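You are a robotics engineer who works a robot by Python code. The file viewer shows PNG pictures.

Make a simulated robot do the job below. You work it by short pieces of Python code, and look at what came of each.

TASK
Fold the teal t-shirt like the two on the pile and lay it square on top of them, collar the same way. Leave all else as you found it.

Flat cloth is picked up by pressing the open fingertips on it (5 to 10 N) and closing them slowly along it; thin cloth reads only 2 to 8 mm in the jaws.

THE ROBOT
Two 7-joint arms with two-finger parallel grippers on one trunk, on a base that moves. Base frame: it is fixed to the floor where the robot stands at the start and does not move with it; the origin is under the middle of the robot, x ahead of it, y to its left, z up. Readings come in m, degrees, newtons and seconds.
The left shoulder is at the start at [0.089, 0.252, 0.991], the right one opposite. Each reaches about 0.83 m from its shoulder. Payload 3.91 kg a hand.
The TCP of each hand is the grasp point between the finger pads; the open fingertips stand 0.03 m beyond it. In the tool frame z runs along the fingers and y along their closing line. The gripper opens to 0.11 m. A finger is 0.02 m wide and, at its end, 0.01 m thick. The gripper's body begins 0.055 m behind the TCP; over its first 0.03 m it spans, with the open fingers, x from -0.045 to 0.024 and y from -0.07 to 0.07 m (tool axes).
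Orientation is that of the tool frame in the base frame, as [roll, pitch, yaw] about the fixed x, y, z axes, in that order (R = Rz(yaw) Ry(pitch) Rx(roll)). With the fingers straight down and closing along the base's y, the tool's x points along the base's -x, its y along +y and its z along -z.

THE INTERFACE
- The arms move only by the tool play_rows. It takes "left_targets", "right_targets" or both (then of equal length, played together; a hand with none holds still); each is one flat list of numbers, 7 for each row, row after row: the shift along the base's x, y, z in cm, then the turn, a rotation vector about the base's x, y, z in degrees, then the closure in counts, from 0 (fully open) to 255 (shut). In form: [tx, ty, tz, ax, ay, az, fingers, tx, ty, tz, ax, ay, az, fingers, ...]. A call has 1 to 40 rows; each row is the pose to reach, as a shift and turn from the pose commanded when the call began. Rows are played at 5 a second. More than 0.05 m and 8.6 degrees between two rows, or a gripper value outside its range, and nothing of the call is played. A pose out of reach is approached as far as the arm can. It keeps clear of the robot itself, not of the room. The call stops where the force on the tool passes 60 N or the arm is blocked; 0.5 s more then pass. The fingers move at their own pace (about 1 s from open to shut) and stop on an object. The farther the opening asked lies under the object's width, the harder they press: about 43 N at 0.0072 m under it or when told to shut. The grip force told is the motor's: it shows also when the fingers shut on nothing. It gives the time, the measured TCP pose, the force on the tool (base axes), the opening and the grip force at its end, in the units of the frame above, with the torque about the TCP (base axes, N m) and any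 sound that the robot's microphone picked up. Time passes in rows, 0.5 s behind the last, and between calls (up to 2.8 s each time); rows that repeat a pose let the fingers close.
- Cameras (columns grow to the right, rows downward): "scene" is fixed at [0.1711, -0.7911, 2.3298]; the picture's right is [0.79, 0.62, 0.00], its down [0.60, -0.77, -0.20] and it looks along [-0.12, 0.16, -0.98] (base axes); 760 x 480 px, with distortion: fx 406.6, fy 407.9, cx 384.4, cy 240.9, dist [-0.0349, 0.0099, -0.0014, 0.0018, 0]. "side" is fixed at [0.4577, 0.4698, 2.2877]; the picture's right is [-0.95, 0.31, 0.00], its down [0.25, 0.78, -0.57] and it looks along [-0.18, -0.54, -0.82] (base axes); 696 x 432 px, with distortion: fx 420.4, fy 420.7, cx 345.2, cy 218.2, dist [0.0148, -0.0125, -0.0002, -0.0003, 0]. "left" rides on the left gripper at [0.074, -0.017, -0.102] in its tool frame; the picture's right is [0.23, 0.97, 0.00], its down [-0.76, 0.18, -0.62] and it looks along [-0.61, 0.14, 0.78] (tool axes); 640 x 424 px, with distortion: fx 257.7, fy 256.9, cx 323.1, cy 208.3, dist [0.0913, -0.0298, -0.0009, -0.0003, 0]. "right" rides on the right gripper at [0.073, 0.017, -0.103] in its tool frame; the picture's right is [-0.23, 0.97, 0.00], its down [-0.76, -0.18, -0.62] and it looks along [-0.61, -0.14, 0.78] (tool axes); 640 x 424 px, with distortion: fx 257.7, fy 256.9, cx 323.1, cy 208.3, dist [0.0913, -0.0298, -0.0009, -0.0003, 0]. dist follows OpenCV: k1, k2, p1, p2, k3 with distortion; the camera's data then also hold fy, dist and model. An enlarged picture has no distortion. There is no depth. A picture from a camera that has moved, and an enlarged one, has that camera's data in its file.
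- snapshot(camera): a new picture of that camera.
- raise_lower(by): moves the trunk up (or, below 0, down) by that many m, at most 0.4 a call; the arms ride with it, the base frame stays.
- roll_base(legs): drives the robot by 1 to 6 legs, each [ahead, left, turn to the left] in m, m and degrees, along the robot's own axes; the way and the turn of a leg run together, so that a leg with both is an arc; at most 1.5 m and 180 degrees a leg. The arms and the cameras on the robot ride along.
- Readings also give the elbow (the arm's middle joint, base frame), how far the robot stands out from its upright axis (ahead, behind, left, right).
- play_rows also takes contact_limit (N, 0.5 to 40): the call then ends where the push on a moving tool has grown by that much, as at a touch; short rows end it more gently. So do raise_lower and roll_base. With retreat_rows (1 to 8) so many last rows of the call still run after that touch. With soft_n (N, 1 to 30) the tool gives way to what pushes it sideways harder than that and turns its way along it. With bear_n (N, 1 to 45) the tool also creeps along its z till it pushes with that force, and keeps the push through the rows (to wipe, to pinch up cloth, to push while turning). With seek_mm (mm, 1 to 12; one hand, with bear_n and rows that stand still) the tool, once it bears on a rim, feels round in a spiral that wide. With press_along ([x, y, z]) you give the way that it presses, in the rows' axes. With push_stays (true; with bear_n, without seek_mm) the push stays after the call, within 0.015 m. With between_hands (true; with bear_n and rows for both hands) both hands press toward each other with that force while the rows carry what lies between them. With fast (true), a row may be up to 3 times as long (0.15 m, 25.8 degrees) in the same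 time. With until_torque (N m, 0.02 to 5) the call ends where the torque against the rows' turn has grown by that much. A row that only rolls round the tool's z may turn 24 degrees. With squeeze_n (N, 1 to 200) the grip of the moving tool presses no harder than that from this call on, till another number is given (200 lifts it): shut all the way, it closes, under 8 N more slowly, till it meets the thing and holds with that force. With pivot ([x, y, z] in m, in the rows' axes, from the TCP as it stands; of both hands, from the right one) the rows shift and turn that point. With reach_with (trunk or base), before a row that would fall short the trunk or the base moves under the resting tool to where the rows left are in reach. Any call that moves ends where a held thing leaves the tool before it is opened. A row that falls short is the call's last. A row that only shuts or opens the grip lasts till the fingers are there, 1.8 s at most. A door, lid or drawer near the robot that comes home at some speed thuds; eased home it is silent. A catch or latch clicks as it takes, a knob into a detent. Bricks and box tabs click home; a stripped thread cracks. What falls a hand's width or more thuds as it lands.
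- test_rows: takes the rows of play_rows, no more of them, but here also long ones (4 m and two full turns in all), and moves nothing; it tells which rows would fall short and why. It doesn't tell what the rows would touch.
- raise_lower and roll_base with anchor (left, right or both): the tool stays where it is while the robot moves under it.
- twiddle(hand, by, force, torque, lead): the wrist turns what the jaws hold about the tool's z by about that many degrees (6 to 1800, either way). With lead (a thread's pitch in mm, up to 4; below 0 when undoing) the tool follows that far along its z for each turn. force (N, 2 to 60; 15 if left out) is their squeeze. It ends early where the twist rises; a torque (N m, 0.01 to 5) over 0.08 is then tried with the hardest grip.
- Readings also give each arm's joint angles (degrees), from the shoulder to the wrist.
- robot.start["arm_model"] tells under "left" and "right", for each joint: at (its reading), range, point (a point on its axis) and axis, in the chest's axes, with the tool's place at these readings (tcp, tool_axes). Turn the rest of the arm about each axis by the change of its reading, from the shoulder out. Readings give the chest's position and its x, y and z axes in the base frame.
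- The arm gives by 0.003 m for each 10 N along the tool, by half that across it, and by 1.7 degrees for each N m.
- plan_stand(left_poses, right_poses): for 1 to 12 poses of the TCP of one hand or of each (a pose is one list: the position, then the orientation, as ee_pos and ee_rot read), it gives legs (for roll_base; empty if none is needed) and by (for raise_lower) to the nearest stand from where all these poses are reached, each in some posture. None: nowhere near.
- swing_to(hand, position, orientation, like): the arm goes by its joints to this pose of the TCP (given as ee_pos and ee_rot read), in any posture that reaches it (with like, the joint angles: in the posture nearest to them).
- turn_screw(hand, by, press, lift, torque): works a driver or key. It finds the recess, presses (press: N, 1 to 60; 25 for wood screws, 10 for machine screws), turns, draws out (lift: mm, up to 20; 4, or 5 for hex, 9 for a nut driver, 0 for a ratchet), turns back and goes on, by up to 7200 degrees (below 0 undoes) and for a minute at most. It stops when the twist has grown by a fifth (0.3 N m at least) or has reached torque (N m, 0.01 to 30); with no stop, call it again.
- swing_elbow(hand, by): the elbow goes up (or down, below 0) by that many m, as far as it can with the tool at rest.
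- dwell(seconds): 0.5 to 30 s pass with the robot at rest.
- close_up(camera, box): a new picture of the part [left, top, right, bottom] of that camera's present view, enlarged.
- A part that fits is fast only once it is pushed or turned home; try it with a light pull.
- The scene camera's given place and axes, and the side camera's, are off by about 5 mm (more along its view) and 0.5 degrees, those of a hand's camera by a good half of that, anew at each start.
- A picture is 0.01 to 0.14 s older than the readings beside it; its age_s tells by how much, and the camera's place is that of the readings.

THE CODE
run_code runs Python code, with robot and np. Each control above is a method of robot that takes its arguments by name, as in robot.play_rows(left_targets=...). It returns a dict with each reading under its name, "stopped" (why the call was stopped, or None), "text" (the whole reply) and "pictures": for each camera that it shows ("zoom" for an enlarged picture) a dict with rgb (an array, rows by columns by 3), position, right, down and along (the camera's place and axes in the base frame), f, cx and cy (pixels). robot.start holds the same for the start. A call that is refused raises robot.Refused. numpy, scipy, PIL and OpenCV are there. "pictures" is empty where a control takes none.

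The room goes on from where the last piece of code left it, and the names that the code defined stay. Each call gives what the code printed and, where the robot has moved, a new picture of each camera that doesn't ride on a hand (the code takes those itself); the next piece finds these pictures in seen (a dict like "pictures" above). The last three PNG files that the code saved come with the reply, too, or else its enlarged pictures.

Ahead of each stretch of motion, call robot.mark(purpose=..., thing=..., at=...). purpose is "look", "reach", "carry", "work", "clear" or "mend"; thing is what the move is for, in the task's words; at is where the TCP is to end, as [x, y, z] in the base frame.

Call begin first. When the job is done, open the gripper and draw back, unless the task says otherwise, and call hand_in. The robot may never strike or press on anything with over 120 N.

Request:
begin()

```text
The code runs in /workdir/runs/start0.
time: 0.0
left_ee_pos: [0.4077, 0.2119, 1.036]
left_ee_rot: [180.0, -0.1, -179.9]
left_contact_force: [0.4, 1.4, 0.7]
left_wrist_torque: [-0.02, -0.02, 0.01]
left_gripper_width: 0.1099
left_grasp_force: 0.1
left_joint angles: [144.9, 46.0, -68.0, 114.5, 119.0, -115.2, 77.7]
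left_elbow: [0.325, 0.4715, 1.0817]
right_ee_pos: [0.3473, -0.1145, 1.025]
right_ee_rot: [180.0, 0.2, -180.0]
right_contact_force: [-0.1, -0.6, 0.5]
right_wrist_torque: [0.02, -0.01, -0.01]
right_gripper_width: 0.11
right_grasp_force: 0.0
right_joint angles: [138.1, 27.6, -57.6, 121.0, -58.9, 115.2, -76.4]
right_elbow: [0.3851, -0.3858, 1.0696]
trunk travel left (down, up): [-0.25, 0.264]
robot x, y, heading: [0.0024, -0.0041, -0.2]
stands out: [0.458, 0.321, 0.545, 0.458]
chest position: [0.0734, -0.0013, 1.004]
chest axes: [[0.8068, 0.0, -0.5908], [0.0, 1.0, 0.0], [0.5908, 0.0, 0.8068]]
at 0 s; pictures: scene, side
```

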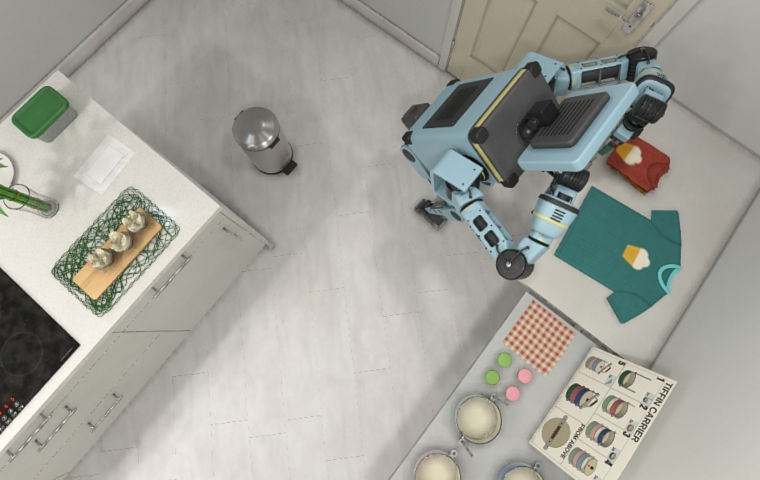

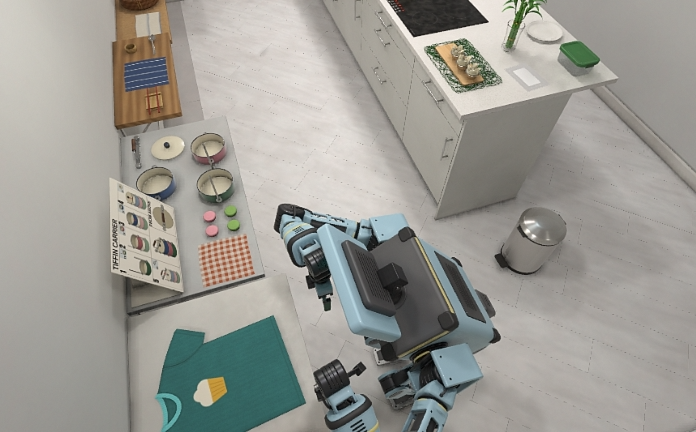

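```python
from PIL import Image
import cv2
print(robot.start.keys())
print(robot.start['arm_model'])
def save(p,n):
    Image.fromarray(p['rgb']).save(n)
z1=robot.close_up(camera='scene',box=[590,120,700,210])['pictures']['zoom']
z2=robot.close_up(camera='scene',box=[530,160,720,340])['pictures']['zoom']
z3=robot.close_up(camera='side',box=[120,280,340,432])['pictures']['zoom']
for k in z1:
    if k!='rgb': print(k,z1[k])
print(z1['rgb'].shape,z2['rgb'].shape,z3['rgb'].shape)
save(z1,'a.png');save(z2,'b.png');save(z3,'c.png')
```

```text
dict_keys(['stopped', 'text', 'time', 'left_ee_pos', 'left_ee_rot', 'left_contact_force', 'left_wrist_torque', 'left_gripper_width', 'left_grasp_force', 'left_joint angles', 'left_elbow', 'right_ee_pos', 'right_ee_rot', 'right_contact_force', 'right_wrist_torque', 'right_gripper_width', 'right_grasp_force', 'right_joint angles', 'right_elbow', 'trunk travel left (down, up)', 'robot x, y, heading', 'stands out', 'chest position', 'chest axes', 'pictures', 'arm_model'])
{'left': {'at': [144.89, 46.05, -67.99, 114.5, 119.0, -115.17, 77.73], 'range': [[-66.0, 170.0], [-23.0, 147.0], [-147.0, 147.0], [2.0, 144.0], [-164.0, 164.0], [-115.0, 115.0], [-172.0, 172.0]], 'point': [[0.02, 0.182, 0.0], [0.02, 0.252, 0.0], [0.0599, 0.3239, 0.0567], [0.1552, 0.4723, 0.2118], [0.1577, 0.397, 0.2817], [0.1378, 0.2124, 0.3773], [0.1702, 0.2123, 0.3329]], 'axis': [[0.0, -1.0, 0.0], [-0.8181, 0.0, 0.5751], [-0.3992, -0.7199, -0.5678], [0.9136, -0.2601, -0.3125], [0.0952, 0.8841, -0.4576], [-0.7887, -0.2135, -0.5765], [-0.5902, 0.0003, 0.8073]], 'slides': [False, False, False, False, False, False, False], 'tcp': [0.2499, 0.2123, 0.224], 'tool_axes': [[-0.8073, -0.001, -0.5902], [-0.0006, 1.0, -0.0009], [0.5902, -0.0003, -0.8073]]}, 'right': {'at': [138.1, 27.64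, -57.56, 121.05, -58.87, 115.16, -76.39], 'range': [[-66.0, 170.0], [-23.0, 147.0], [-147.0, 147.0], [2.0, 144.0], [-164.0, 164.0], [-115.0, 115.0], [-172.0, 172.0]], 'point': [[0.02, -0.182, 0.0], [0.02, -0.252, 0.0], [0.0791, -0.2983, 0.0658], [0.2127, -0.384, 0.2389], [0.1842, -0.2978, 0.2872], [0.0958, -0.1141, 0.3324], [0.1283, -0.1141, 0.2881]], 'axis': [[0.0, -1.0, 0.0], [0.7443, 0.0, -0.6678], [0.5916, -0.4639, 0.6594], [-0.7944, -0.4753, 0.3783], [-0.4233, 0.8798, 0.2165], [-0.7836, -0.2355, -0.5749], [0.5916, -0.0003, -0.8063]], 'slides': [False, False, False, False, False, False, False], 'tcp': [0.2082, -0.1141, 0.1793], 'tool_axes': [[-0.8063, -0.0003, -0.5916], [0.0, 1.0, -0.0004], [0.5916, -0.0003, -0.8063]]}}
position [ 0.1711 -0.7911  2.3298]
right [0.7884 0.6152 0.    ]
down [ 0.6025 -0.772  -0.2024]
along [-0.1245  0.1596 -0.9793]
f 2134.5
cx -1003.3
cy 640.8
age_s 0.084
(479, 760, 3) (479, 760, 3) (434, 696, 3)
at 0 s; pictures: a.png, b.png, c.png
```

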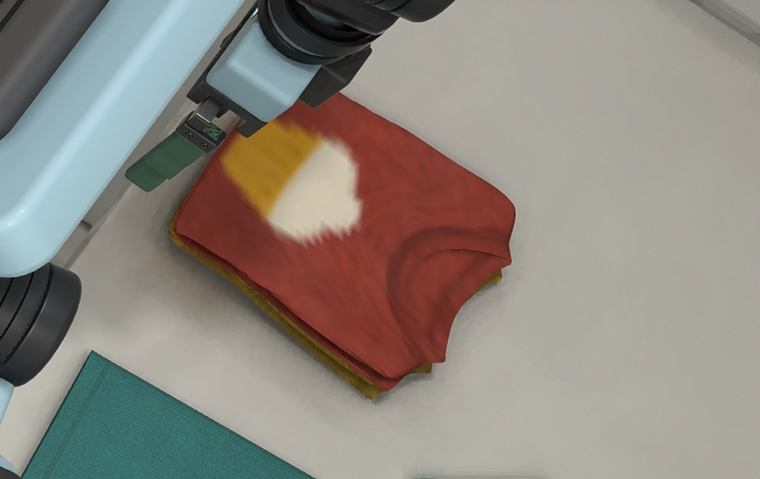

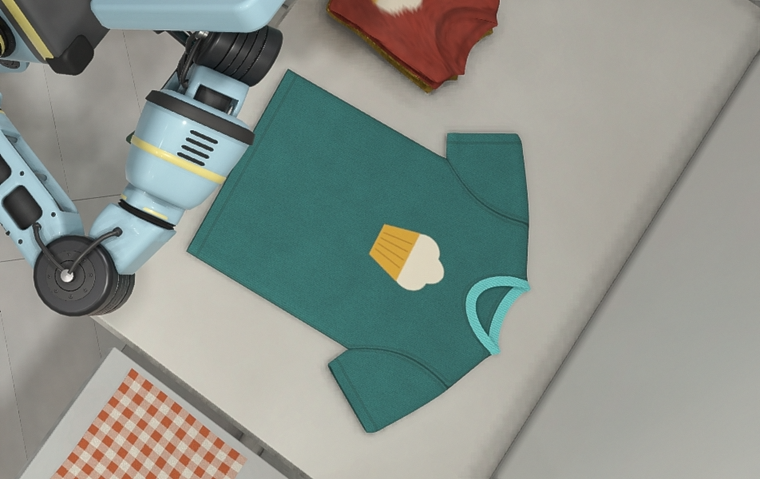

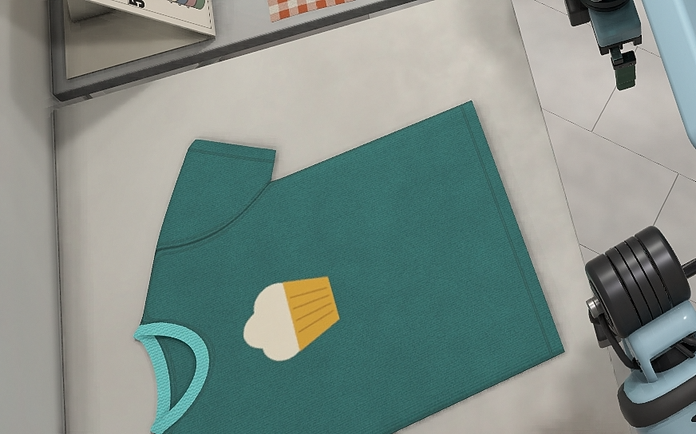

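```python
L0=robot.snapshot(camera='left')['pictures']['left']
R0=robot.snapshot(camera='right')['pictures']['right']
save(L0,'a.png');save(R0,'b.png')
for k in L0:
    if k!='rgb': print(k,L0[k],R0[k])
z4=robot.close_up(camera='scene',box=[603,135,683,195])['pictures']['zoom']
save(z4,'c.png')
```

```text
position [0.3345 0.1949 1.1393] [ 0.2752 -0.0959  1.1275]
right [-2.268e-01  9.739e-01  4.000e-04] [ 2.280e-01  9.737e-01 -2.000e-04]
down [0.762  0.1772 0.6229] [ 0.761  -0.178   0.6238]
along [ 0.6066  0.1417 -0.7822] [ 0.6073 -0.1423 -0.7816]
f 257.7 257.7
cx 323.1 323.1
cy 208.3 208.3
fy 256.9 256.9
dist [ 0.0913 -0.0298 -0.0009 -0.0003  0.    ] [ 0.0913 -0.0298 -0.0009 -0.0003  0.    ]
model radial radial
age_s 0.053 0.045
at 0 s; pictures: a.png, b.png, c.png
```

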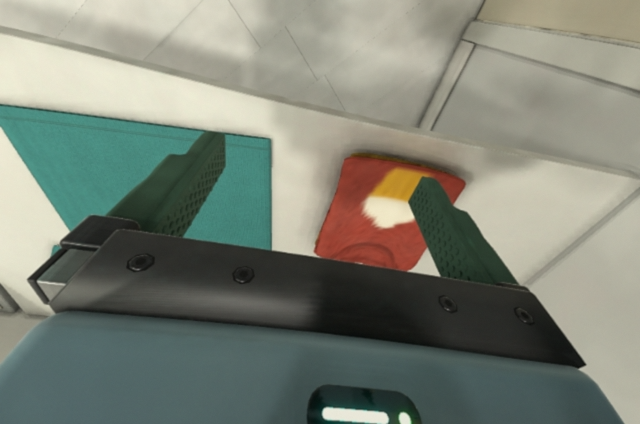

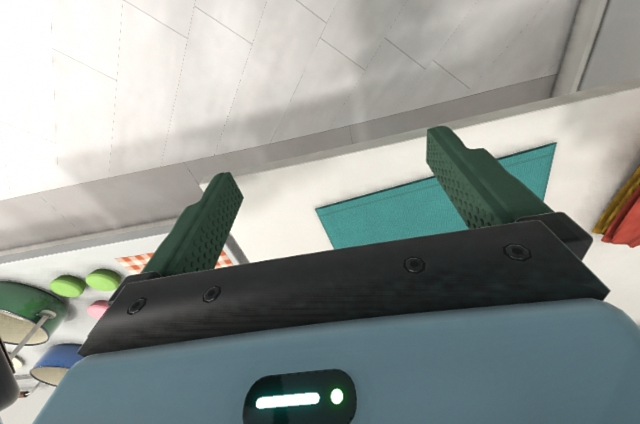

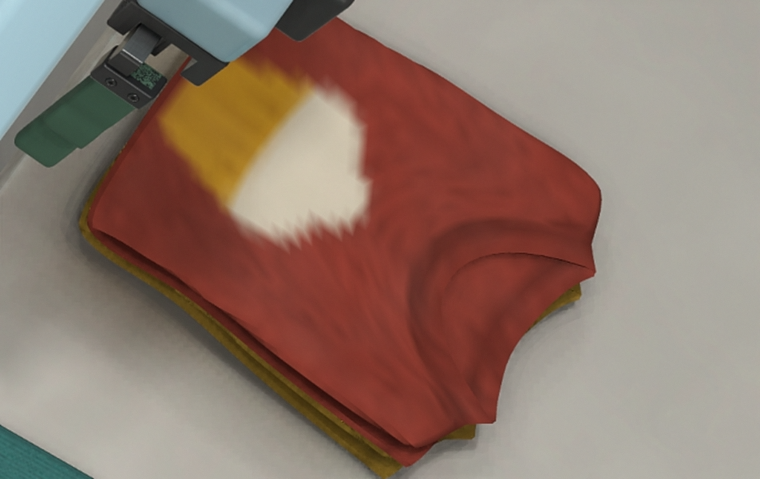

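```python
def ray(p,u,v):
    fx=p['f'];fy=p.get('fy',fx)
    if 'dist' in p and p['dist'] is not None:
        K=np.array([[fx,0,p['cx']],[0,fy,p['cy']],[0,0,1.]])
        x,y=cv2.undistortPoints(np.array([[[u,v]]],float),K,np.array(p['dist'],float))[0,0]
    else:
        x=(u-p['cx'])/fx;y=(v-p['cy'])/fy
    d=np.array(p['right'])*x+np.array(p['down'])*y+np.array(p['along'])
    return np.array(p['position'],float),d/np.linalg.norm(d)
def onz(p,u,v,z):
    o,d=ray(p,u,v);return o+d*(z-o[2])/d[2]
def tri(*obs):
    A=np.zeros((3,3));b=np.zeros(3);rs=[]
    for p,u,v in obs:
        o,d=ray(p,u,v);M=np.eye(3)-np.outer(d,d);A+=M;b+=M@o;rs.append((o,M))
    X=np.linalg.solve(A,b)
    return X,[round(float(np.linalg.norm(M@(X-o))),4) for o,M in rs]
def proj(p,X):
    X=np.atleast_2d(X)-np.array(p['position'])
    c=np.stack([X@np.array(p['right']),X@np.array(p['down']),X@np.array(p['along'])],1)
    fx=p['f'];fy=p.get('fy',fx)
    x=c[:,0]/c[:,2];y=c[:,1]/c[:,2]
    if 'dist' in p and p['dist'] is not None:
        k1,k2,p1,p2,k3=p['dist'];r2=x*x+y*y;s=1+k1*r2+k2*r2**2+k3*r2**3
        x,y=x*s+2*p1*x*y+p2*(r2+2*x*x),y*s+p1*(r2+2*y*y)+2*p2*x*y
    return np.stack([x*fx+p['cx'],y*fy+p['cy']],1)
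np.set_printoptions(precision=4,suppress=True)
print('hemL',tri((z2,289,69),(z3,565,352),(L0,271,139),(R0,557,142)))
print('hemL',tri((z2,289,69),(z3,565,352)))
print('hemL',tri((L0,271,139),(R0,557,142)))
print('hemR',tri((z2,187,251),(z3,471,100),(R0,315,208)))
print('hemR',tri((z2,187,251),(z3,471,100)))
print('slv',tri((z2,328,365),(z3,276,150)))
print('slv2',tri((z2,369,433),(z3,194,139)))
print('pit',tri((z2,348,349),(z3,271,181)))
print('cup',tri((z2,385,224),(z3,339,319)))
print('cup',tri((z2,370,253),(z3,329,277)))
zl=robot.close_up(camera='left',box=[290,130,490,280])['pictures']['zoom']
zr=robot.close_up(camera='right',box=[540,150,640,260])['pictures']['zoom']
save(zl,'a.png');save(zr,'b.png')
```

```text
hemL (array([0.4914, 0.1539, 0.8003]), [0.0101, 0.0033, 0.0061, 0.0078])
hemL (array([0.4915, 0.1484, 0.7903]), [0.0014, 0.0014])
hemL (array([0.4907, 0.1599, 0.8049]), [0.0018, 0.0018])
hemR (array([ 0.5274, -0.1787,  0.7943]), [0.0059, 0.0055, 0.0097])
hemR (array([ 0.5257, -0.1841,  0.7941]), [0.0022, 0.0022])
slv (array([ 0.777 , -0.1969,  0.7892]), [0.002, 0.002])
slv2 (array([ 0.8741, -0.2432,  0.7897]), [0.003, 0.003])
pit (array([ 0.7883, -0.1591,  0.7879]), [0.0021, 0.0021])
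cup (array([0.7335, 0.0315, 0.7888]), [0.0009, 0.0009])
cup (array([ 0.7378, -0.0198,  0.7898]), [0.0004, 0.0004])
at 0 s; pictures: a.png, b.png
```

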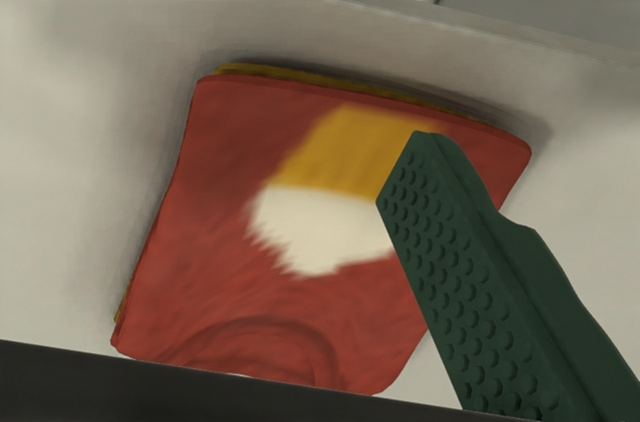

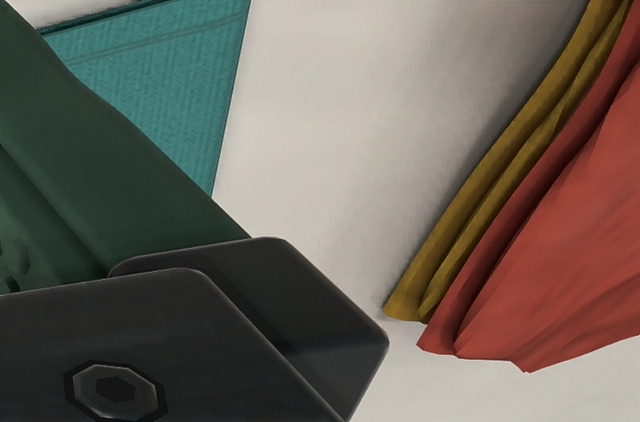

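```python
from PIL import ImageDraw
def top(p,z,xr=(0.38,1.12),yr=(-0.48,0.72),s=900,grid=True):
    # image: up = +x, left = +y
    H=int((xr[1]-xr[0])*s);W=int((yr[1]-yr[0])*s)
    vv,uu=np.mgrid[0:H,0:W]
    X=np.stack([xr[1]-vv/s,yr[1]-uu/s,np.full(vv.shape,z)],-1).reshape(-1,3)
    uv=proj(p,X).reshape(H,W,2).astype(np.float32)
    im=cv2.remap(p['rgb'],uv[...,0],uv[...,1],cv2.INTER_CUBIC)
    im=Image.fromarray(im)
    if grid:
        d=ImageDraw.Draw(im,'RGBA')
        for x in np.arange(np.ceil(xr[0]*20)/20,xr[1],0.05):
            v=(xr[1]-x)*s;d.line([(0,v),(W,v)],fill=(0,0,255,60));d.text((2,v),'%.2f'%x,fill=(0,0,160,255))
        for y in np.arange(np.ceil(yr[0]*20)/20,yr[1],0.05):
            u=(yr[1]-y)*s;d.line([(u,0),(u,H)],fill=(0,0,255,60));d.text((u+1,2),'%.2f'%y,fill=(0,0,160,255))
    return im
zw=robot.close_up(camera='scene',box=[510,90,760,370])['pictures']['zoom']
top(zw,0.795).save('a.png')
top(z2,0.795,(0.42,1.02),(-0.35,0.4),1400).save('b.png')
pts=dict(hemL=(289,69),hemR=(187,251),pitL=(446,157),pitR=(348,349),slvLin=(448,133),slvLout=(520,134),slvRin=(328,365),slvRout=(369,433),shL=(528,224),shR=(447,388),neckL=(529,287),neckR=(497,355))
for k,v in pts.items(): print(k,onz(z2,*v,0.795))
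for k,v in dict(nearR=(91,228),farR=(412,447),neckR=(494,422),neckL=(594,272),farL=(600,190),edgeL=(340,18)).items(): print(k,onz(z4,*v,0.825), onz(z4,*v,0.84))
print(tri((z4,91,228),(zl,199,80)))
print(tri((z4,412,447),(zl,112,343),(zr,455,354)))
print(tri((z4,387,478),(zr,385,314)))
print(tri((z4,494,422),(zr,526,372)))
print(onz(zl,530,150,0.83))
```

```text
hemL [0.4919 0.1453 0.795 ]
hemR [ 0.5234 -0.1841  0.795 ]
pitL [0.7492 0.1717 0.795 ]
pitR [ 0.7832 -0.1619  0.795 ]
slvLin [0.7327 0.2058 0.795 ]
slvLout [0.8182 0.2706 0.795 ]
slvRin [ 0.7726 -0.199   0.795 ]
slvRout [ 0.8684 -0.2449  0.795 ]
shL [0.8957 0.1574 0.795 ]
shR [ 0.9232 -0.1227  0.795 ]
neckL [0.9432 0.0763 0.795 ]
neckR [ 0.9558 -0.0381  0.795 ]
nearR [0.4844 0.2442 0.825 ] [0.4813 0.2339 0.84  ]
farR [0.6692 0.2432 0.825 ] [0.6642 0.2329 0.84  ]
neckR [0.6944 0.2792 0.825 ] [0.6892 0.2686 0.84  ]
neckL [0.6939 0.3782 0.825 ] [0.6887 0.3665 0.84  ]
farL [0.6745 0.4182 0.825 ] [0.6695 0.4061 0.84  ]
edgeL [0.5242 0.4186 0.825 ] [0.5207 0.4065 0.84  ]
(array([0.4933, 0.2627, 0.8041]), [0.0053, 0.0053])
(array([0.6676, 0.253 , 0.8325]), [0.0124, 0.0045, 0.0084])
(array([0.6714, 0.2456, 0.806 ]), [0.01, 0.01])
(array([0.6884, 0.2844, 0.8329]), [0.01, 0.01])
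[0.4856 0.4333 0.83  ]
at 0 s; pictures: a.png, b.png
```

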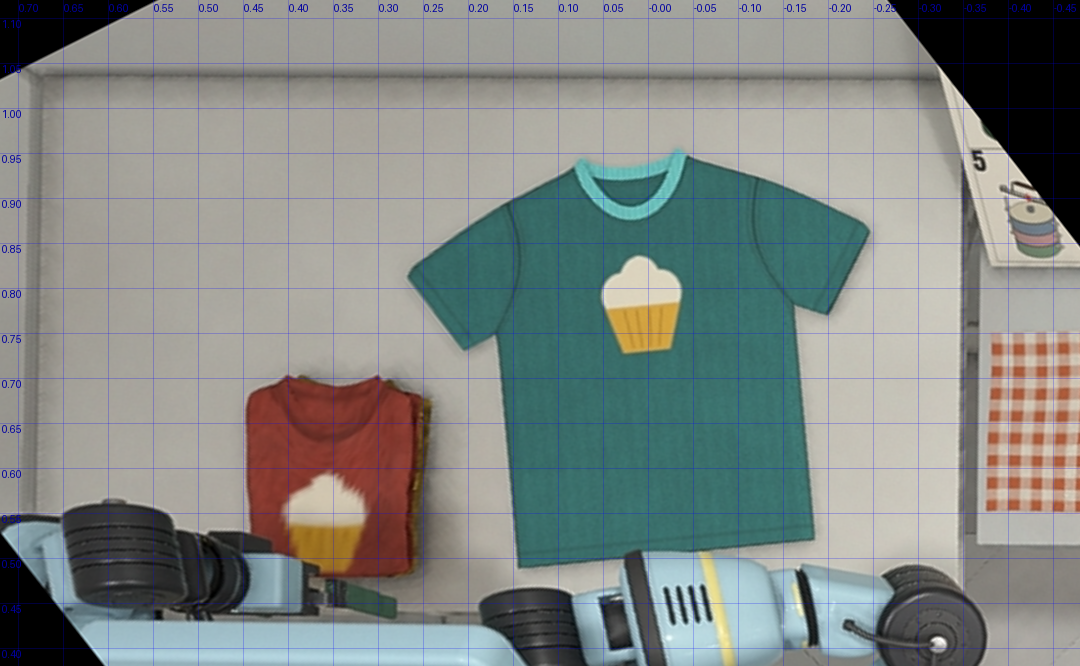

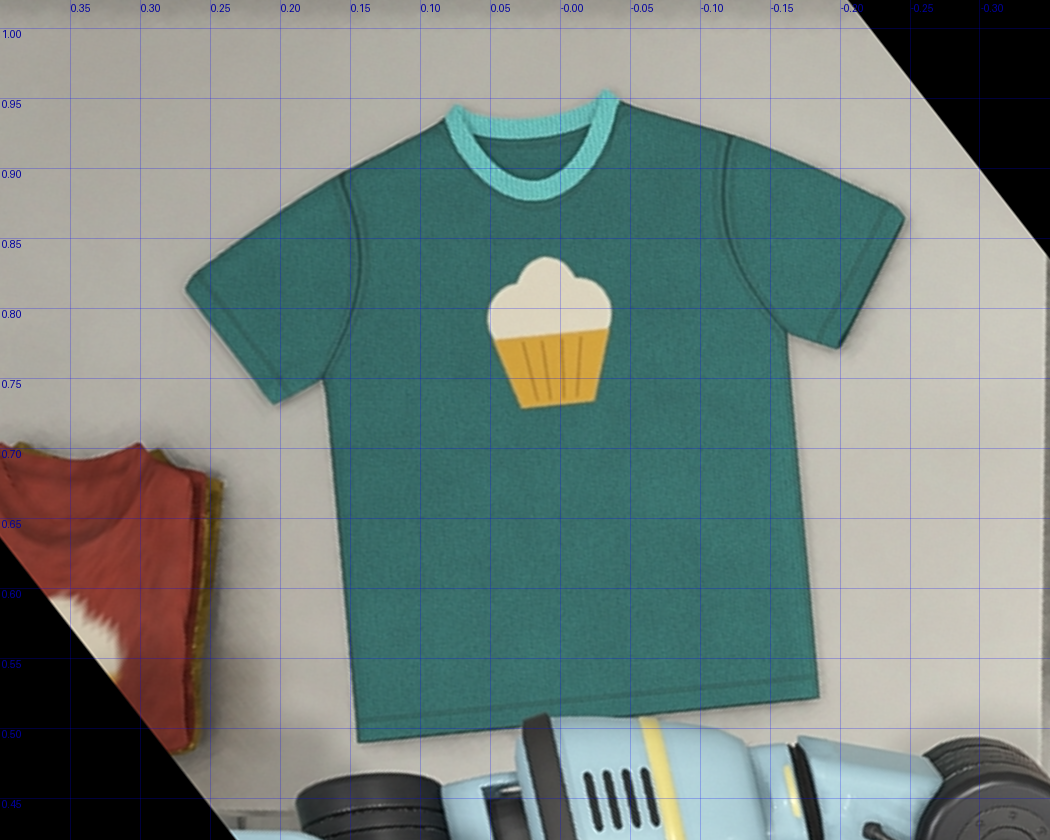

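```python
za=robot.close_up(camera='side',box=[140,375,230,432])['pictures']['zoom']
zb=robot.close_up(camera='left',box=[215,110,315,180])['pictures']['zoom']
zc=robot.close_up(camera='right',box=[290,170,400,250])['pictures']['zoom']
save(za,'a.png');save(zb,'b.png');save(zc,'c.png')
print(robot.start['text'])
```

```text
time: 0.0
left_ee_pos: [0.4077, 0.2119, 1.036]
left_ee_rot: [180.0, -0.1, -179.9]
left_contact_force: [0.4, 1.4, 0.7]
left_wrist_torque: [-0.02, -0.02, 0.01]
left_gripper_width: 0.1099
left_grasp_force: 0.1
left_joint angles: [144.9, 46.0, -68.0, 114.5, 119.0, -115.2, 77.7]
left_elbow: [0.325, 0.4715, 1.0817]
right_ee_pos: [0.3473, -0.1145, 1.025]
right_ee_rot: [180.0, 0.2, -180.0]
right_contact_force: [-0.1, -0.6, 0.5]
right_wrist_torque: [0.02, -0.01, -0.01]
right_gripper_width: 0.11
right_grasp_force: 0.0
right_joint angles: [138.1, 27.6, -57.6, 121.0, -58.9, 115.2, -76.4]
right_elbow: [0.3851, -0.3858, 1.0696]
trunk travel left (down, up): [-0.25, 0.264]
robot x, y, heading: [0.0024, -0.0041, -0.2]
stands out: [0.458, 0.321, 0.545, 0.458]
chest position: [0.0734, -0.0013, 1.004]
chest axes: [[0.8068, 0.0, -0.5908], [0.0, 1.0, 0.0], [0.5908, 0.0, 0.8068]]
at 0 s; pictures: a.png, b.png, c.png
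```

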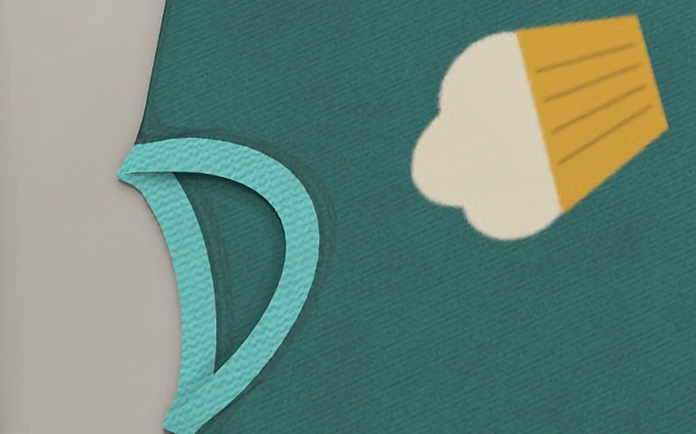

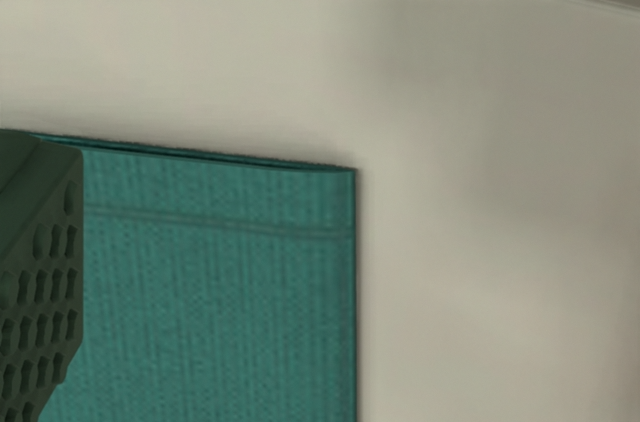

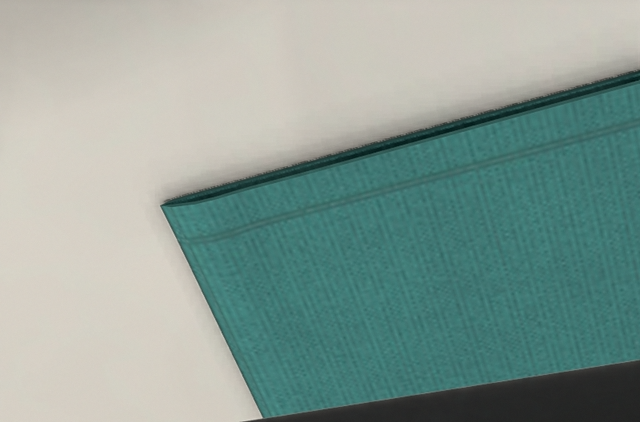

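```python
from scipy.spatial.transform import Rotation as Rot
from scipy.optimize import least_squares
AM=robot.start['arm_model']
def fk(side,q,chest_p,chest_R):
    m=AM[side];R=np.eye(3);t=np.zeros(3);P=[]
    for i in range(7):
        p=np.array(m['point'][i]);a=np.array(m['axis'][i]);a=a/np.linalg.norm(a)
        P.append(R@p+t)
        Ri=Rot.from_rotvec(a*np.radians(q[i]-m['at'][i])).as_matrix()
        t=R@(p-Ri@p)+t;R=R@Ri
    tcp=R@np.array(m['tcp'])+t;T=R@np.array(m['tool_axes']).T
    P=np.array(P)@chest_R.T+chest_p
    return chest_R@tcp+chest_p,chest_R@T,P
S=robot.start
cp0=np.array(S['chest position']);cR0=np.array(S['chest axes']).T
for s in('left','right'):
    p,R,P=fk(s,S[s+'_joint angles'],cp0,cR0);print(p,R,P)
sc=robot.start['pictures']['scene'];sd=robot.start['pictures']['side']
za=robot.close_up(camera='scene',box=[390,30,690,290])['pictures']['zoom']
zb=robot.close_up(camera='side',box=[260,190,520,432])['pictures']['zoom']
save(za,'a.png');save(zb,'b.png')
print(robot.plan_stand(left_poses=[[0.80,0.245,0.825,180,0,180]],right_poses=[[0.515,0.125,0.825,180,0,180]]))
print(robot.plan_stand(left_poses=[[0.95,0.245,0.825,180,0,180]]))
```

```text
[0.4073 0.2108 1.0371] [[-1.      0.0003 -0.0008]
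 [ 0.0003  1.      0.0006]
 [ 0.0008  0.0005 -1.    ]] [[0.0895 0.1807 0.9922]
 [0.0895 0.2507 0.9922]
 [0.1553 0.3225 1.0144]
 [0.3239 0.4708 1.0833]
 [0.3672 0.3954 1.1382]
 [0.4074 0.2108 1.227 ]
 [0.4073 0.2107 1.172 ]]
[ 0.3475 -0.1153  1.0256] [[-1.     -0.0001  0.0008]
 [-0.0001  1.     -0.0013]
 [-0.0008 -0.0013 -1.    ]] [[ 0.0895 -0.1833  0.9922]
 [ 0.0895 -0.2533  0.9922]
 [ 0.1761 -0.2995  1.0104]
 [ 0.3862 -0.3851  1.0711]
 [ 0.3918 -0.2989  1.1269]
 [ 0.3473 -0.1151  1.2155]
 [ 0.3474 -0.1152  1.1606]]
{'stopped': None, 'text': 'legs: [[0.225, 0.0, 0.0]]\nby: 0.0', 'legs': [[0.225, 0.0, 0.0]], 'by': 0.0, 'pictures': {}}
{'stopped': None, 'text': 'legs: [[0.3, 0.0, 0.0], [0.0, 0.0, -15.0]]\nby: 0.0', 'legs': [[0.3, 0.0, 0.0], [0.0, 0.0, -15.0]], 'by': 0.0, 'pictures': {}}
at 0 s; pictures: scene, side, a.png, b.png
```

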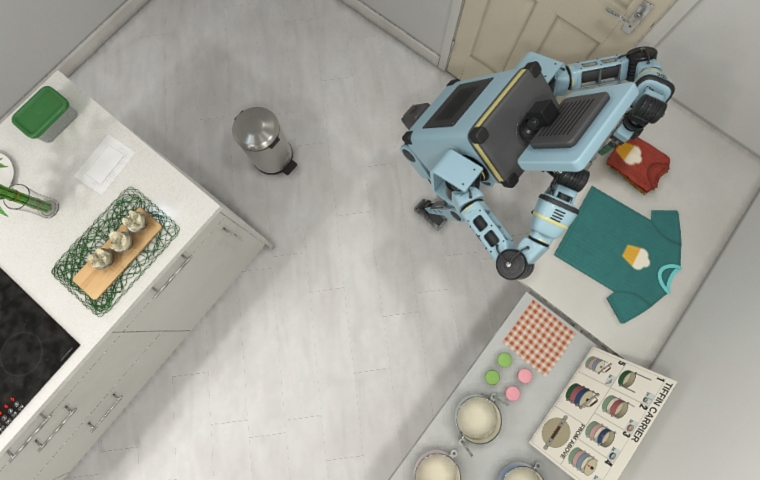

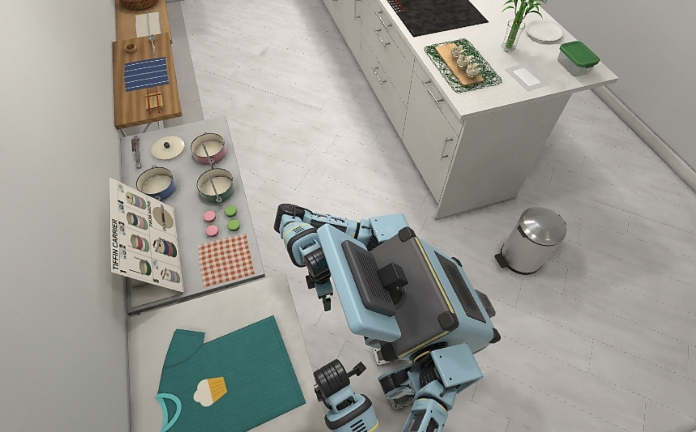

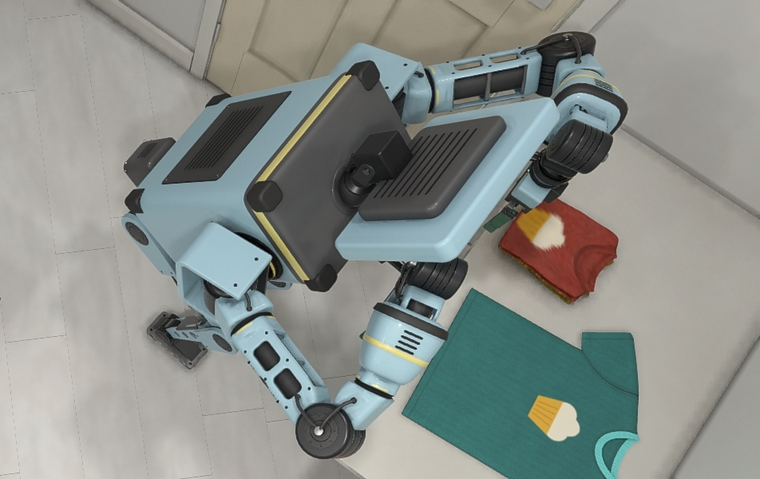

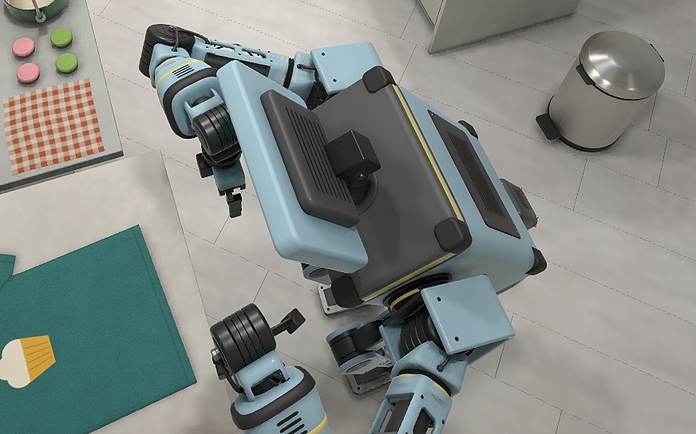

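```python
print('head RT',tri((za,448,252),(zb,226,68)))
print('head LT',tri((za,552,103),(zb,287,250)))
print('chest RT',tri((za,320,275),(zb,372,78)))
print('table near R corner',tri((z2,92,318),(zb,161,151)), onz(zb,161,151,0.79),onz(zb,222,400,0.79))
print(onz(L0,330,111,0.797),onz(L0,100,57,0.797),onz(L0,600,170,0.797))
print(onz(R0,205,184,0.797),onz(R0,600,96,0.797))
def toolR(yaw,tilt_fwd=0,tilt_left=0):
    # fingers down, yaw about z (0: closing along y, camera toward robot); then fingers lean toward +x / +y
    R0_=np.array([[-1,0,0],[0,1,0],[0,0,-1.]])
    return Rot.from_rotvec(np.radians([tilt_left,-tilt_fwd,0])).as_matrix()@Rot.from_euler('z',yaw,degrees=True).as_matrix()@R0_
def ik(side,p,R,q0,cp,cR=cR0,w=0.002):
    lo,hi=np.array(AM[side]['range']).T
    q0=np.clip(q0,lo+1e-3,hi-1e-3);mid=(lo+hi)/2
    def f(q):
        pp,RR,P=fk(side,q,cp,cR)
        return np.r_[(pp-p)*10,Rot.from_matrix(RR@R.T).as_rotvec()*2,w*np.radians(q-q0)*5,0.02*((q-mid)/(hi-lo)*2)**5]
    r=least_squares(f,q0,bounds=(lo,hi))
    pp,RR,P=fk(side,r.x,cp,cR)
    return r.x,np.linalg.norm(pp-p),np.degrees(Rot.from_matrix(RR@R.T).magnitude()),P
def chain(side,poses,q,cp,n=4,show=True):
    pp,RR,_=fk(side,q,cp,cR0)
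    for (p,yaw,tf,tl) in poses:
        R=toolR(yaw,tf,tl);rv=Rot.from_matrix(R@RR.T).as_rotvec()
        for k in range(1,n+1):
            q,e,a,P=ik(side,pp+(np.array(p)-pp)*k/n,Rot.from_rotvec(rv*k/n).as_matrix()@RR,q,cp)
        pp,RR=np.array(p),R
        if show: print(side,p,yaw,tf,tl,'q',np.round(q).astype(int),'err %.3f %.1f'%(e,a),'elb',np.round(P[3],2))
    return q
cp=cp0+[0.12,0,0]
chain('left',[((0.795,0.245,0.825),6,15,0),((0.68,0.24,1.1),40,30,0),((0.58,0.08,1.33),90,55,0),((0.72,0.08,1.1),90,30,0),((0.76,0.08,0.93),90,10,0),((0.66,0.08,0.84),90,0,0),((0.48,0.08,0.825),90,0,0)],np.array(S['left_joint angles']),cp)
chain('right',[((0.45,0,0.95),-90,0,0),((0.515,0.125,0.825),-174,0,0),((0.53,0.0,1.05),-140,20,0),((0.58,-0.25,1.25),-90,45,0),((0.72,-0.25,1.05),-90,30,0),((0.78,-0.25,0.90),-90,10,0),((0.74,-0.25,0.84),-90,0,0),((0.57,-0.25,0.825),-90,0,0)],np.array(S['right_joint angles']),cp)
```

```text
head RT (array([ 0.323 , -0.1551,  1.3277]), [0.001, 0.001])
head LT (array([0.3223, 0.1437, 1.326 ]), [0.0029, 0.0029])
chest RT (array([ 0.1326, -0.1839,  1.1595]), [0.076, 0.076])
table near R corner (array([ 0.4572, -0.3448,  0.7847]), [0.0141, 0.0141]) [ 0.4436 -0.3377  0.79  ] [0.4548 0.1914 0.79  ]
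[0.441 0.229 0.797] [ 0.4467 -0.0328  0.797 ] [0.4413 0.6292 0.797 ]
[ 0.4462 -0.318   0.797 ] [0.4428 0.1948 0.797 ]
left (0.795, 0.245, 0.825) 6 15 0 q [129  36 -92  78  83 -79  48] err 0.000 0.0 elb [0.49 0.42 1.01]
left (0.68, 0.24, 1.1) 40 30 0 q [ 153   45  -77   98   89 -101   93] err 0.000 0.0 elb [0.44 0.46 1.11]
left (0.58, 0.08, 1.33) 90 55 0 q [ 170   15  -59   82   74 -115  151] err 0.002 0.9 elb [0.44 0.31 1.23]
left (0.72, 0.08, 1.1) 90 30 0 q [152  19 -79  81  85 -99 151] err 0.000 0.0 elb [0.5  0.33 1.14]
left (0.76, 0.08, 0.93) 90 10 0 q [142  16 -93  70  96 -90 144] err 0.000 0.0 elb [0.53 0.31 1.08]
left (0.66, 0.08, 0.84) 90 0 0 q [ 140   23 -101   93  102  -83  158] err 0.000 0.0 elb [0.52 0.35 1.06]
left (0.48, 0.08, 0.825) 90 0 0 q [ 170   16 -129  128  121  -49  172] err 0.006 4.0 elb [0.46 0.32 1.2 ]
right (0.45, 0, 0.95) -90 0 0 q [148  13 -81 119 -65  92  17] err 0.000 0.0 elb [ 0.52 -0.3   1.12]
right (0.515, 0.125, 0.825) -174 0 0 q [136  -7 -95  92 -81  84  93] err 0.000 0.0 elb [ 0.53 -0.18  1.04]
right (0.53, 0.0, 1.05) -140 20 0 q [157  13 -77 107 -76 101  56] err 0.000 0.0 elb [ 0.49 -0.3   1.17]
right (0.58, -0.25, 1.25) -90 45 0 q [166  44 -64 100 -90 113 -35] err 0.000 0.0 elb [ 0.4  -0.47  1.17]
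right (0.72, -0.25, 1.05) -90 30 0 q [146  45 -79  97 -96  95 -39] err 0.000 0.0 elb [ 0.45 -0.47  1.09]
right (0.78, -0.25, 0.9) -90 10 0 q [138  35 -92  75 -88  89 -51] err 0.000 0.0 elb [ 0.49 -0.42  1.05]
right (0.74, -0.25, 0.84) -90 0 0 q [136  37 -99  79 -82  89 -49] err 0.000 0.0 elb [ 0.49 -0.43  1.03]
right (0.57, -0.25, 0.825) -90 0 0 q [135  57 -96 122 -85  89 -25] err 0.000 0.0 elb [ 0.41 -0.52  1.02]
at 0 s; pictures: none, as the robot has not moved
```

```python
def segd(a0,a1,b0,b1):
    t=np.linspace(0,1,9)[:,None];A=a0+(a1-a0)*t;d=b1-b0
    s=np.clip((A-b0)@d/(d@d+1e-12),0,1)[:,None]
    return np.linalg.norm(A-(b0+s*d),axis=1).min()
def caps(side,q,cp,cR):
    p,R,P=fk(side,q,cp,cR);z=R[:,2];x=R[:,0];y=R[:,1]
    return [(P[1],P[3],.055),(P[3],P[4],.055),(P[4],P[5]-(P[5]-P[4])*0.4,.06),(P[4],P[5],.04),(P[5],p-0.10*z,.045),(p-0.07*z-0.01*x-0.05*y,p-0.07*z-0.01*x+0.05*y,.033),(p-0.102*z+0.074*x,p-0.12*z+0.08*x,.022),(p-0.05*z,p+0.025*z,.015)]
def armgap(ql,qr,cp,cR):
    A=caps('left',ql,cp,cR);B=caps('right',qr,cp,cR)
    return min((segd(a[0],a[1],b[0],b[1])-a[2]-b[2],i,j) for i,a in enumerate(A) for j,b in enumerate(B))
headpts=(np.array([[x,y,z] for (x,z) in[(0.32,1.32),(0.27,1.25),(0.22,1.18)] for y in np.linspace(-.145,.145,7)])-cp0)@cR0
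def headgap(side,q,cp,cR):
    H=headpts@cR.T+cp;g=9
    for a0,a1,r in caps(side,q,cp,cR):
        d=a1-a0;s=np.clip((H-a0)@d/(d@d),0,1)[:,None]
        g=min(g,np.linalg.norm(H-a0-s*d,axis=1).min()-r-0.025)
    return g
def stand(x,y,h):
    Rz=Rot.from_euler('z',h,degrees=True).as_matrix()
    return Rz@(cp0-[0.0024,-0.0041,0])+[x,y,0],Rz@cR0
def chain2(poses,ql,qr,st,n=3):
    cp,cR=st;qs={'left':np.array(ql,float),'right':np.array(qr,float)}
    for pr in poses:
        out=''
        for side,(p,yaw,tf,tl) in zip(('left','right'),pr):
            q=qs[side];pp,RR,_=fk(side,q,cp,cR)
            R=toolR(yaw,tf,tl);rv=Rot.from_matrix(R@RR.T).as_rotvec()
            for k in range(1,n+1):
                q,e,a,P=ik(side,pp+(np.array(p)-pp)*k/n,Rot.from_rotvec(rv*k/n).as_matrix()@RR,q,cp,cR)
            qs[side]=q
            out+=' %s%s q%s e%.3f/%.0f hd%.2f |'%(side[0],tuple(p),list(np.round(q).astype(int).tolist()),e,a,headgap(side,q,cp,cR))
        print(out,'gap %.3f %d %d'%armgap(qs['left'],qs['right'],cp,cR))
    return qs['left'],qs['right']
ql0=S['left_joint angles'];qr0=S['right_joint angles']
print(headgap('right',qr0,cp0,cR0))
st=stand(0.10,-0.03,0)
ql,qr=chain2([
 (((0.6,0.23,0.95),3,10,0),((0.47,0,0.95),-90,0,0)),
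 (((0.795,0.245,0.825),6,22,0),((0.515,0.125,0.825),-174,0,0)),
 (((0.70,0.2,1.1),40,35,-15),((0.53,-0.05,1.02),-140,20,15)),
 (((0.54,0.09,1.30),90,35,-60),((0.54,-0.23,1.21),-90,35,45)),
 (((0.70,0.09,1.15),90,30,-30),((0.70,-0.23,1.06),-90,30,20)),
 (((0.81,0.09,0.97),90,30,-10),((0.81,-0.23,0.88),-90,30,10)),
 (((0.68,0.09,0.84),90,0,0),((0.76,-0.23,0.84),-90,5,0)),
 ],ql0,qr0,st)
print('half fold')
for st in (stand(0.25,-0.04,0),stand(0.25,0.0,-20)):
  a,b=chain2([
   (((0.75,0.0,0.9),60,10,-10),((0.70,-0.25,0.9),-130,5,10)),
   (((0.81,-0.25,0.825),0,15,0),((0.67,-0.25,0.825),0-179,15,0)),
   (((0.81,-0.04,0.98),0,15,0),((0.67,-0.04,0.98),-179,15,0)),
   (((0.81,0.17,0.84),0,15,0),((0.67,0.17,0.84),-179,15,0)),
   ],ql,qr,st)
  print()
```

```text
0.014476923381810732
 l(0.6, 0.23, 0.95) q[146, 54, -88, 112, 99, -97, 62] e0.000/0 hd0.17 | r(0.47, 0, 0.95) q[148, 10, -84, 108, -67, 92, 10] e0.000/0 hd0.08 | gap 0.106 6 6
 l(0.795, 0.245, 0.825) q[126, 39, -89, 77, 76, -74, 46] e0.000/0 hd0.17 | r(0.515, 0.125, 0.825) q[135, -12, -95, 82, -81, 85, 87] e0.000/0 hd0.10 | gap 0.093 6 6
 l(0.7, 0.2, 1.1) q[143, 45, -68, 94, 87, -89, 91] e0.000/0 hd0.16 | r(0.53, -0.05, 1.02) q[146, 25, -73, 117, -83, 91, 55] e0.000/0 hd0.05 | gap 0.167 6 6
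 l(0.54, 0.09, 1.3) q[150, 41, -46, 100, 106, -75, 168] e0.000/0 hd0.00 | r(0.54, -0.23, 1.21) q[140, 53, -41, 110, -72, 86, -20] e0.000/0 hd0.04 | gap 0.269 7 7
 l(0.7, 0.09, 1.15) q[143, 31, -61, 83, 92, -87, 147] e0.000/0 hd0.13 | r(0.7, -0.23, 1.06) q[137, 45, -66, 96, -90, 86, -37] e0.000/0 hd0.17 | gap 0.235 6 6
 l(0.81, 0.09, 0.97) q[132, 22, -73, 71, 73, -82, 138] e0.000/0 hd0.14 | r(0.81, -0.23, 0.88) q[125, 36, -80, 79, -106, 71, -45] e0.000/0 hd0.17 | gap 0.174 6 6
 l(0.68, 0.09, 0.84) q[135, 25, -96, 85, 98, -88, 149] e0.000/0 hd0.15 | r(0.76, -0.23, 0.84) q[132, 28, -93, 70, -88, 87, -49] e0.000/0 hd0.16 | gap 0.130 6 6
half fold
 l(0.75, 0.0, 0.9) q[138, 26, -88, 107, 94, -83, 142] e0.000/0 hd0.14 | r(0.7, -0.25, 0.9) q[137, 57, -85, 123, -78, 87, 17] e0.000/0 hd0.17 | gap 0.127 6 6
 l(0.81, -0.25, 0.825) q[128, -23, -90, 50, 77, -83, 73] e0.013/4 hd0.11 | r(0.67, -0.25, 0.825) q[132, 56, -92, 138, -101, 87, 81] e0.000/0 hd0.17 | gap -0.016 4 6
 l(0.81, -0.04, 0.98) q[147, 10, -88, 82, 95, -94, 72] e0.000/0 hd0.10 | r(0.67, -0.04, 0.98) q[150, 15, -83, 110, -78, 96, 96] e0.000/0 hd0.06 | gap -0.018 6 6
 l(0.81, 0.17, 0.84) q[133, 45, -93, 108, 82, -83, 63] e0.000/0 hd0.17 | r(0.67, 0.17, 0.84) q[136, -22, -93, 76, -95, 88, 97] e0.000/0 hd0.09 | gap -0.018 6 6

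 l(0.75, 0.0, 0.9) q[139, 48, -88, 123, 93, -86, 156] e0.000/0 hd0.16 | r(0.7, -0.25, 0.9) q[137, 32, -88, 103, -77, 84, 2] e0.000/0 hd0.15 | gap 0.127 6 6
 l(0.81, -0.25, 0.825) q[133, -3, -97, 65, 84, -85, 88] e0.000/0 hd0.11 | r(0.67, -0.25, 0.825) q[132, 34, -93, 120, -100, 82, 65] e0.000/0 hd0.16 | gap -0.018 6 6
 l(0.81, -0.04, 0.98) q[150, 33, -91, 100, 97, -97, 87] e0.000/0 hd0.14 | r(0.67, -0.04, 0.98) q[149, -1, -81, 97, -81, 93, 79] e0.000/0 hd0.06 | gap -0.018 6 6
 l(0.81, 0.17, 0.84) q[133, 72, -91, 126, 80, -88, 73] e0.000/0 hd0.17 | r(0.67, 0.17, 0.84) q[133, -23, -90, 86, -99, 76, 88] e0.043/11 hd0.09 | gap 0.018 6 5
at 0 s; pictures: none, as the robot has not moved
```

```python
zhl=robot.close_up(camera='left',box=[215,110,315,180])['pictures']['zoom']
zhr=robot.close_up(camera='right',box=[290,170,400,250])['pictures']['zoom']
for z in (0.795,0.80,0.805,0.81):
    print(z,'hemL  L',onz(zhl,356,170,z)[:2],'R',onz(R0,557,142,z)[:2],'scene',onz(z2,289,69,z)[:2],'side',onz(z3,565,352,z)[:2])
    print(z,'hemR  R',onz(zhr,162,206,z)[:2],'scene',onz(z2,187,251,z)[:2],'side',onz(z3,471,100,z)[:2])
print('sign top',tri((sc,677,382),(sd,111,273)),'sign bottom',tri((sc,592,347),(sd,183,292)))
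print('right table corner',tri((sc,527,292),(sd,264,275)))
print('pot',tri((sc,478,419),(sd,215,185)))
print(robot.plan_stand(left_poses=[[0.85,-0.21,0.83,180,0,180]],right_poses=[[0.545,-0.14,0.83,180,0,180]]))
```

```text
0.795 hemL  L [0.4964 0.1587] R [0.4951 0.1675] scene [0.4919 0.1453] side [0.4901 0.1497]
0.795 hemR  R [ 0.5319 -0.1702] scene [ 0.5234 -0.1841] side [ 0.5278 -0.1844]
0.8 hemL  L [0.494  0.1592] R [0.4918 0.1635] scene [0.4909 0.1422] side [0.49   0.1508]
0.8 hemR  R [ 0.5281 -0.1691] scene [ 0.5222 -0.1861] side [ 0.5276 -0.1822]
0.805 hemL  L [0.4917 0.1598] R [0.4885 0.1596] scene [0.4898 0.1392] side [0.4899 0.1519]
0.805 hemR  R [ 0.5242 -0.1679] scene [ 0.5211 -0.1881] side [ 0.5273 -0.18  ]
0.81 hemL  L [0.4893 0.1603] R [0.4852 0.1556] scene [0.4888 0.1361] side [0.4898 0.1529]
0.81 hemR  R [ 0.5204 -0.1668] scene [ 0.5199 -0.1901] side [ 0.5271 -0.1778]
sign top (array([ 0.9881, -0.3793,  1.0451]), [0.004, 0.004]) sign bottom (array([ 0.8341, -0.3837,  0.7881]), [0.0058, 0.0058])
right table corner (array([ 0.5255, -0.3628,  0.7845]), [0.0026, 0.0026])
pot (array([ 0.6354, -0.8464,  0.8257]), [0.0084, 0.0084])
{'stopped': None, 'text': 'legs: [[0.3, -0.3, 0.0]]\nby: 0.1', 'legs': [[0.3, -0.3, 0.0]], 'by': 0.1, 'pictures': {}}
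at 0 s; pictures: scene, side, 019_zoom.png, 020_zoom.png
```

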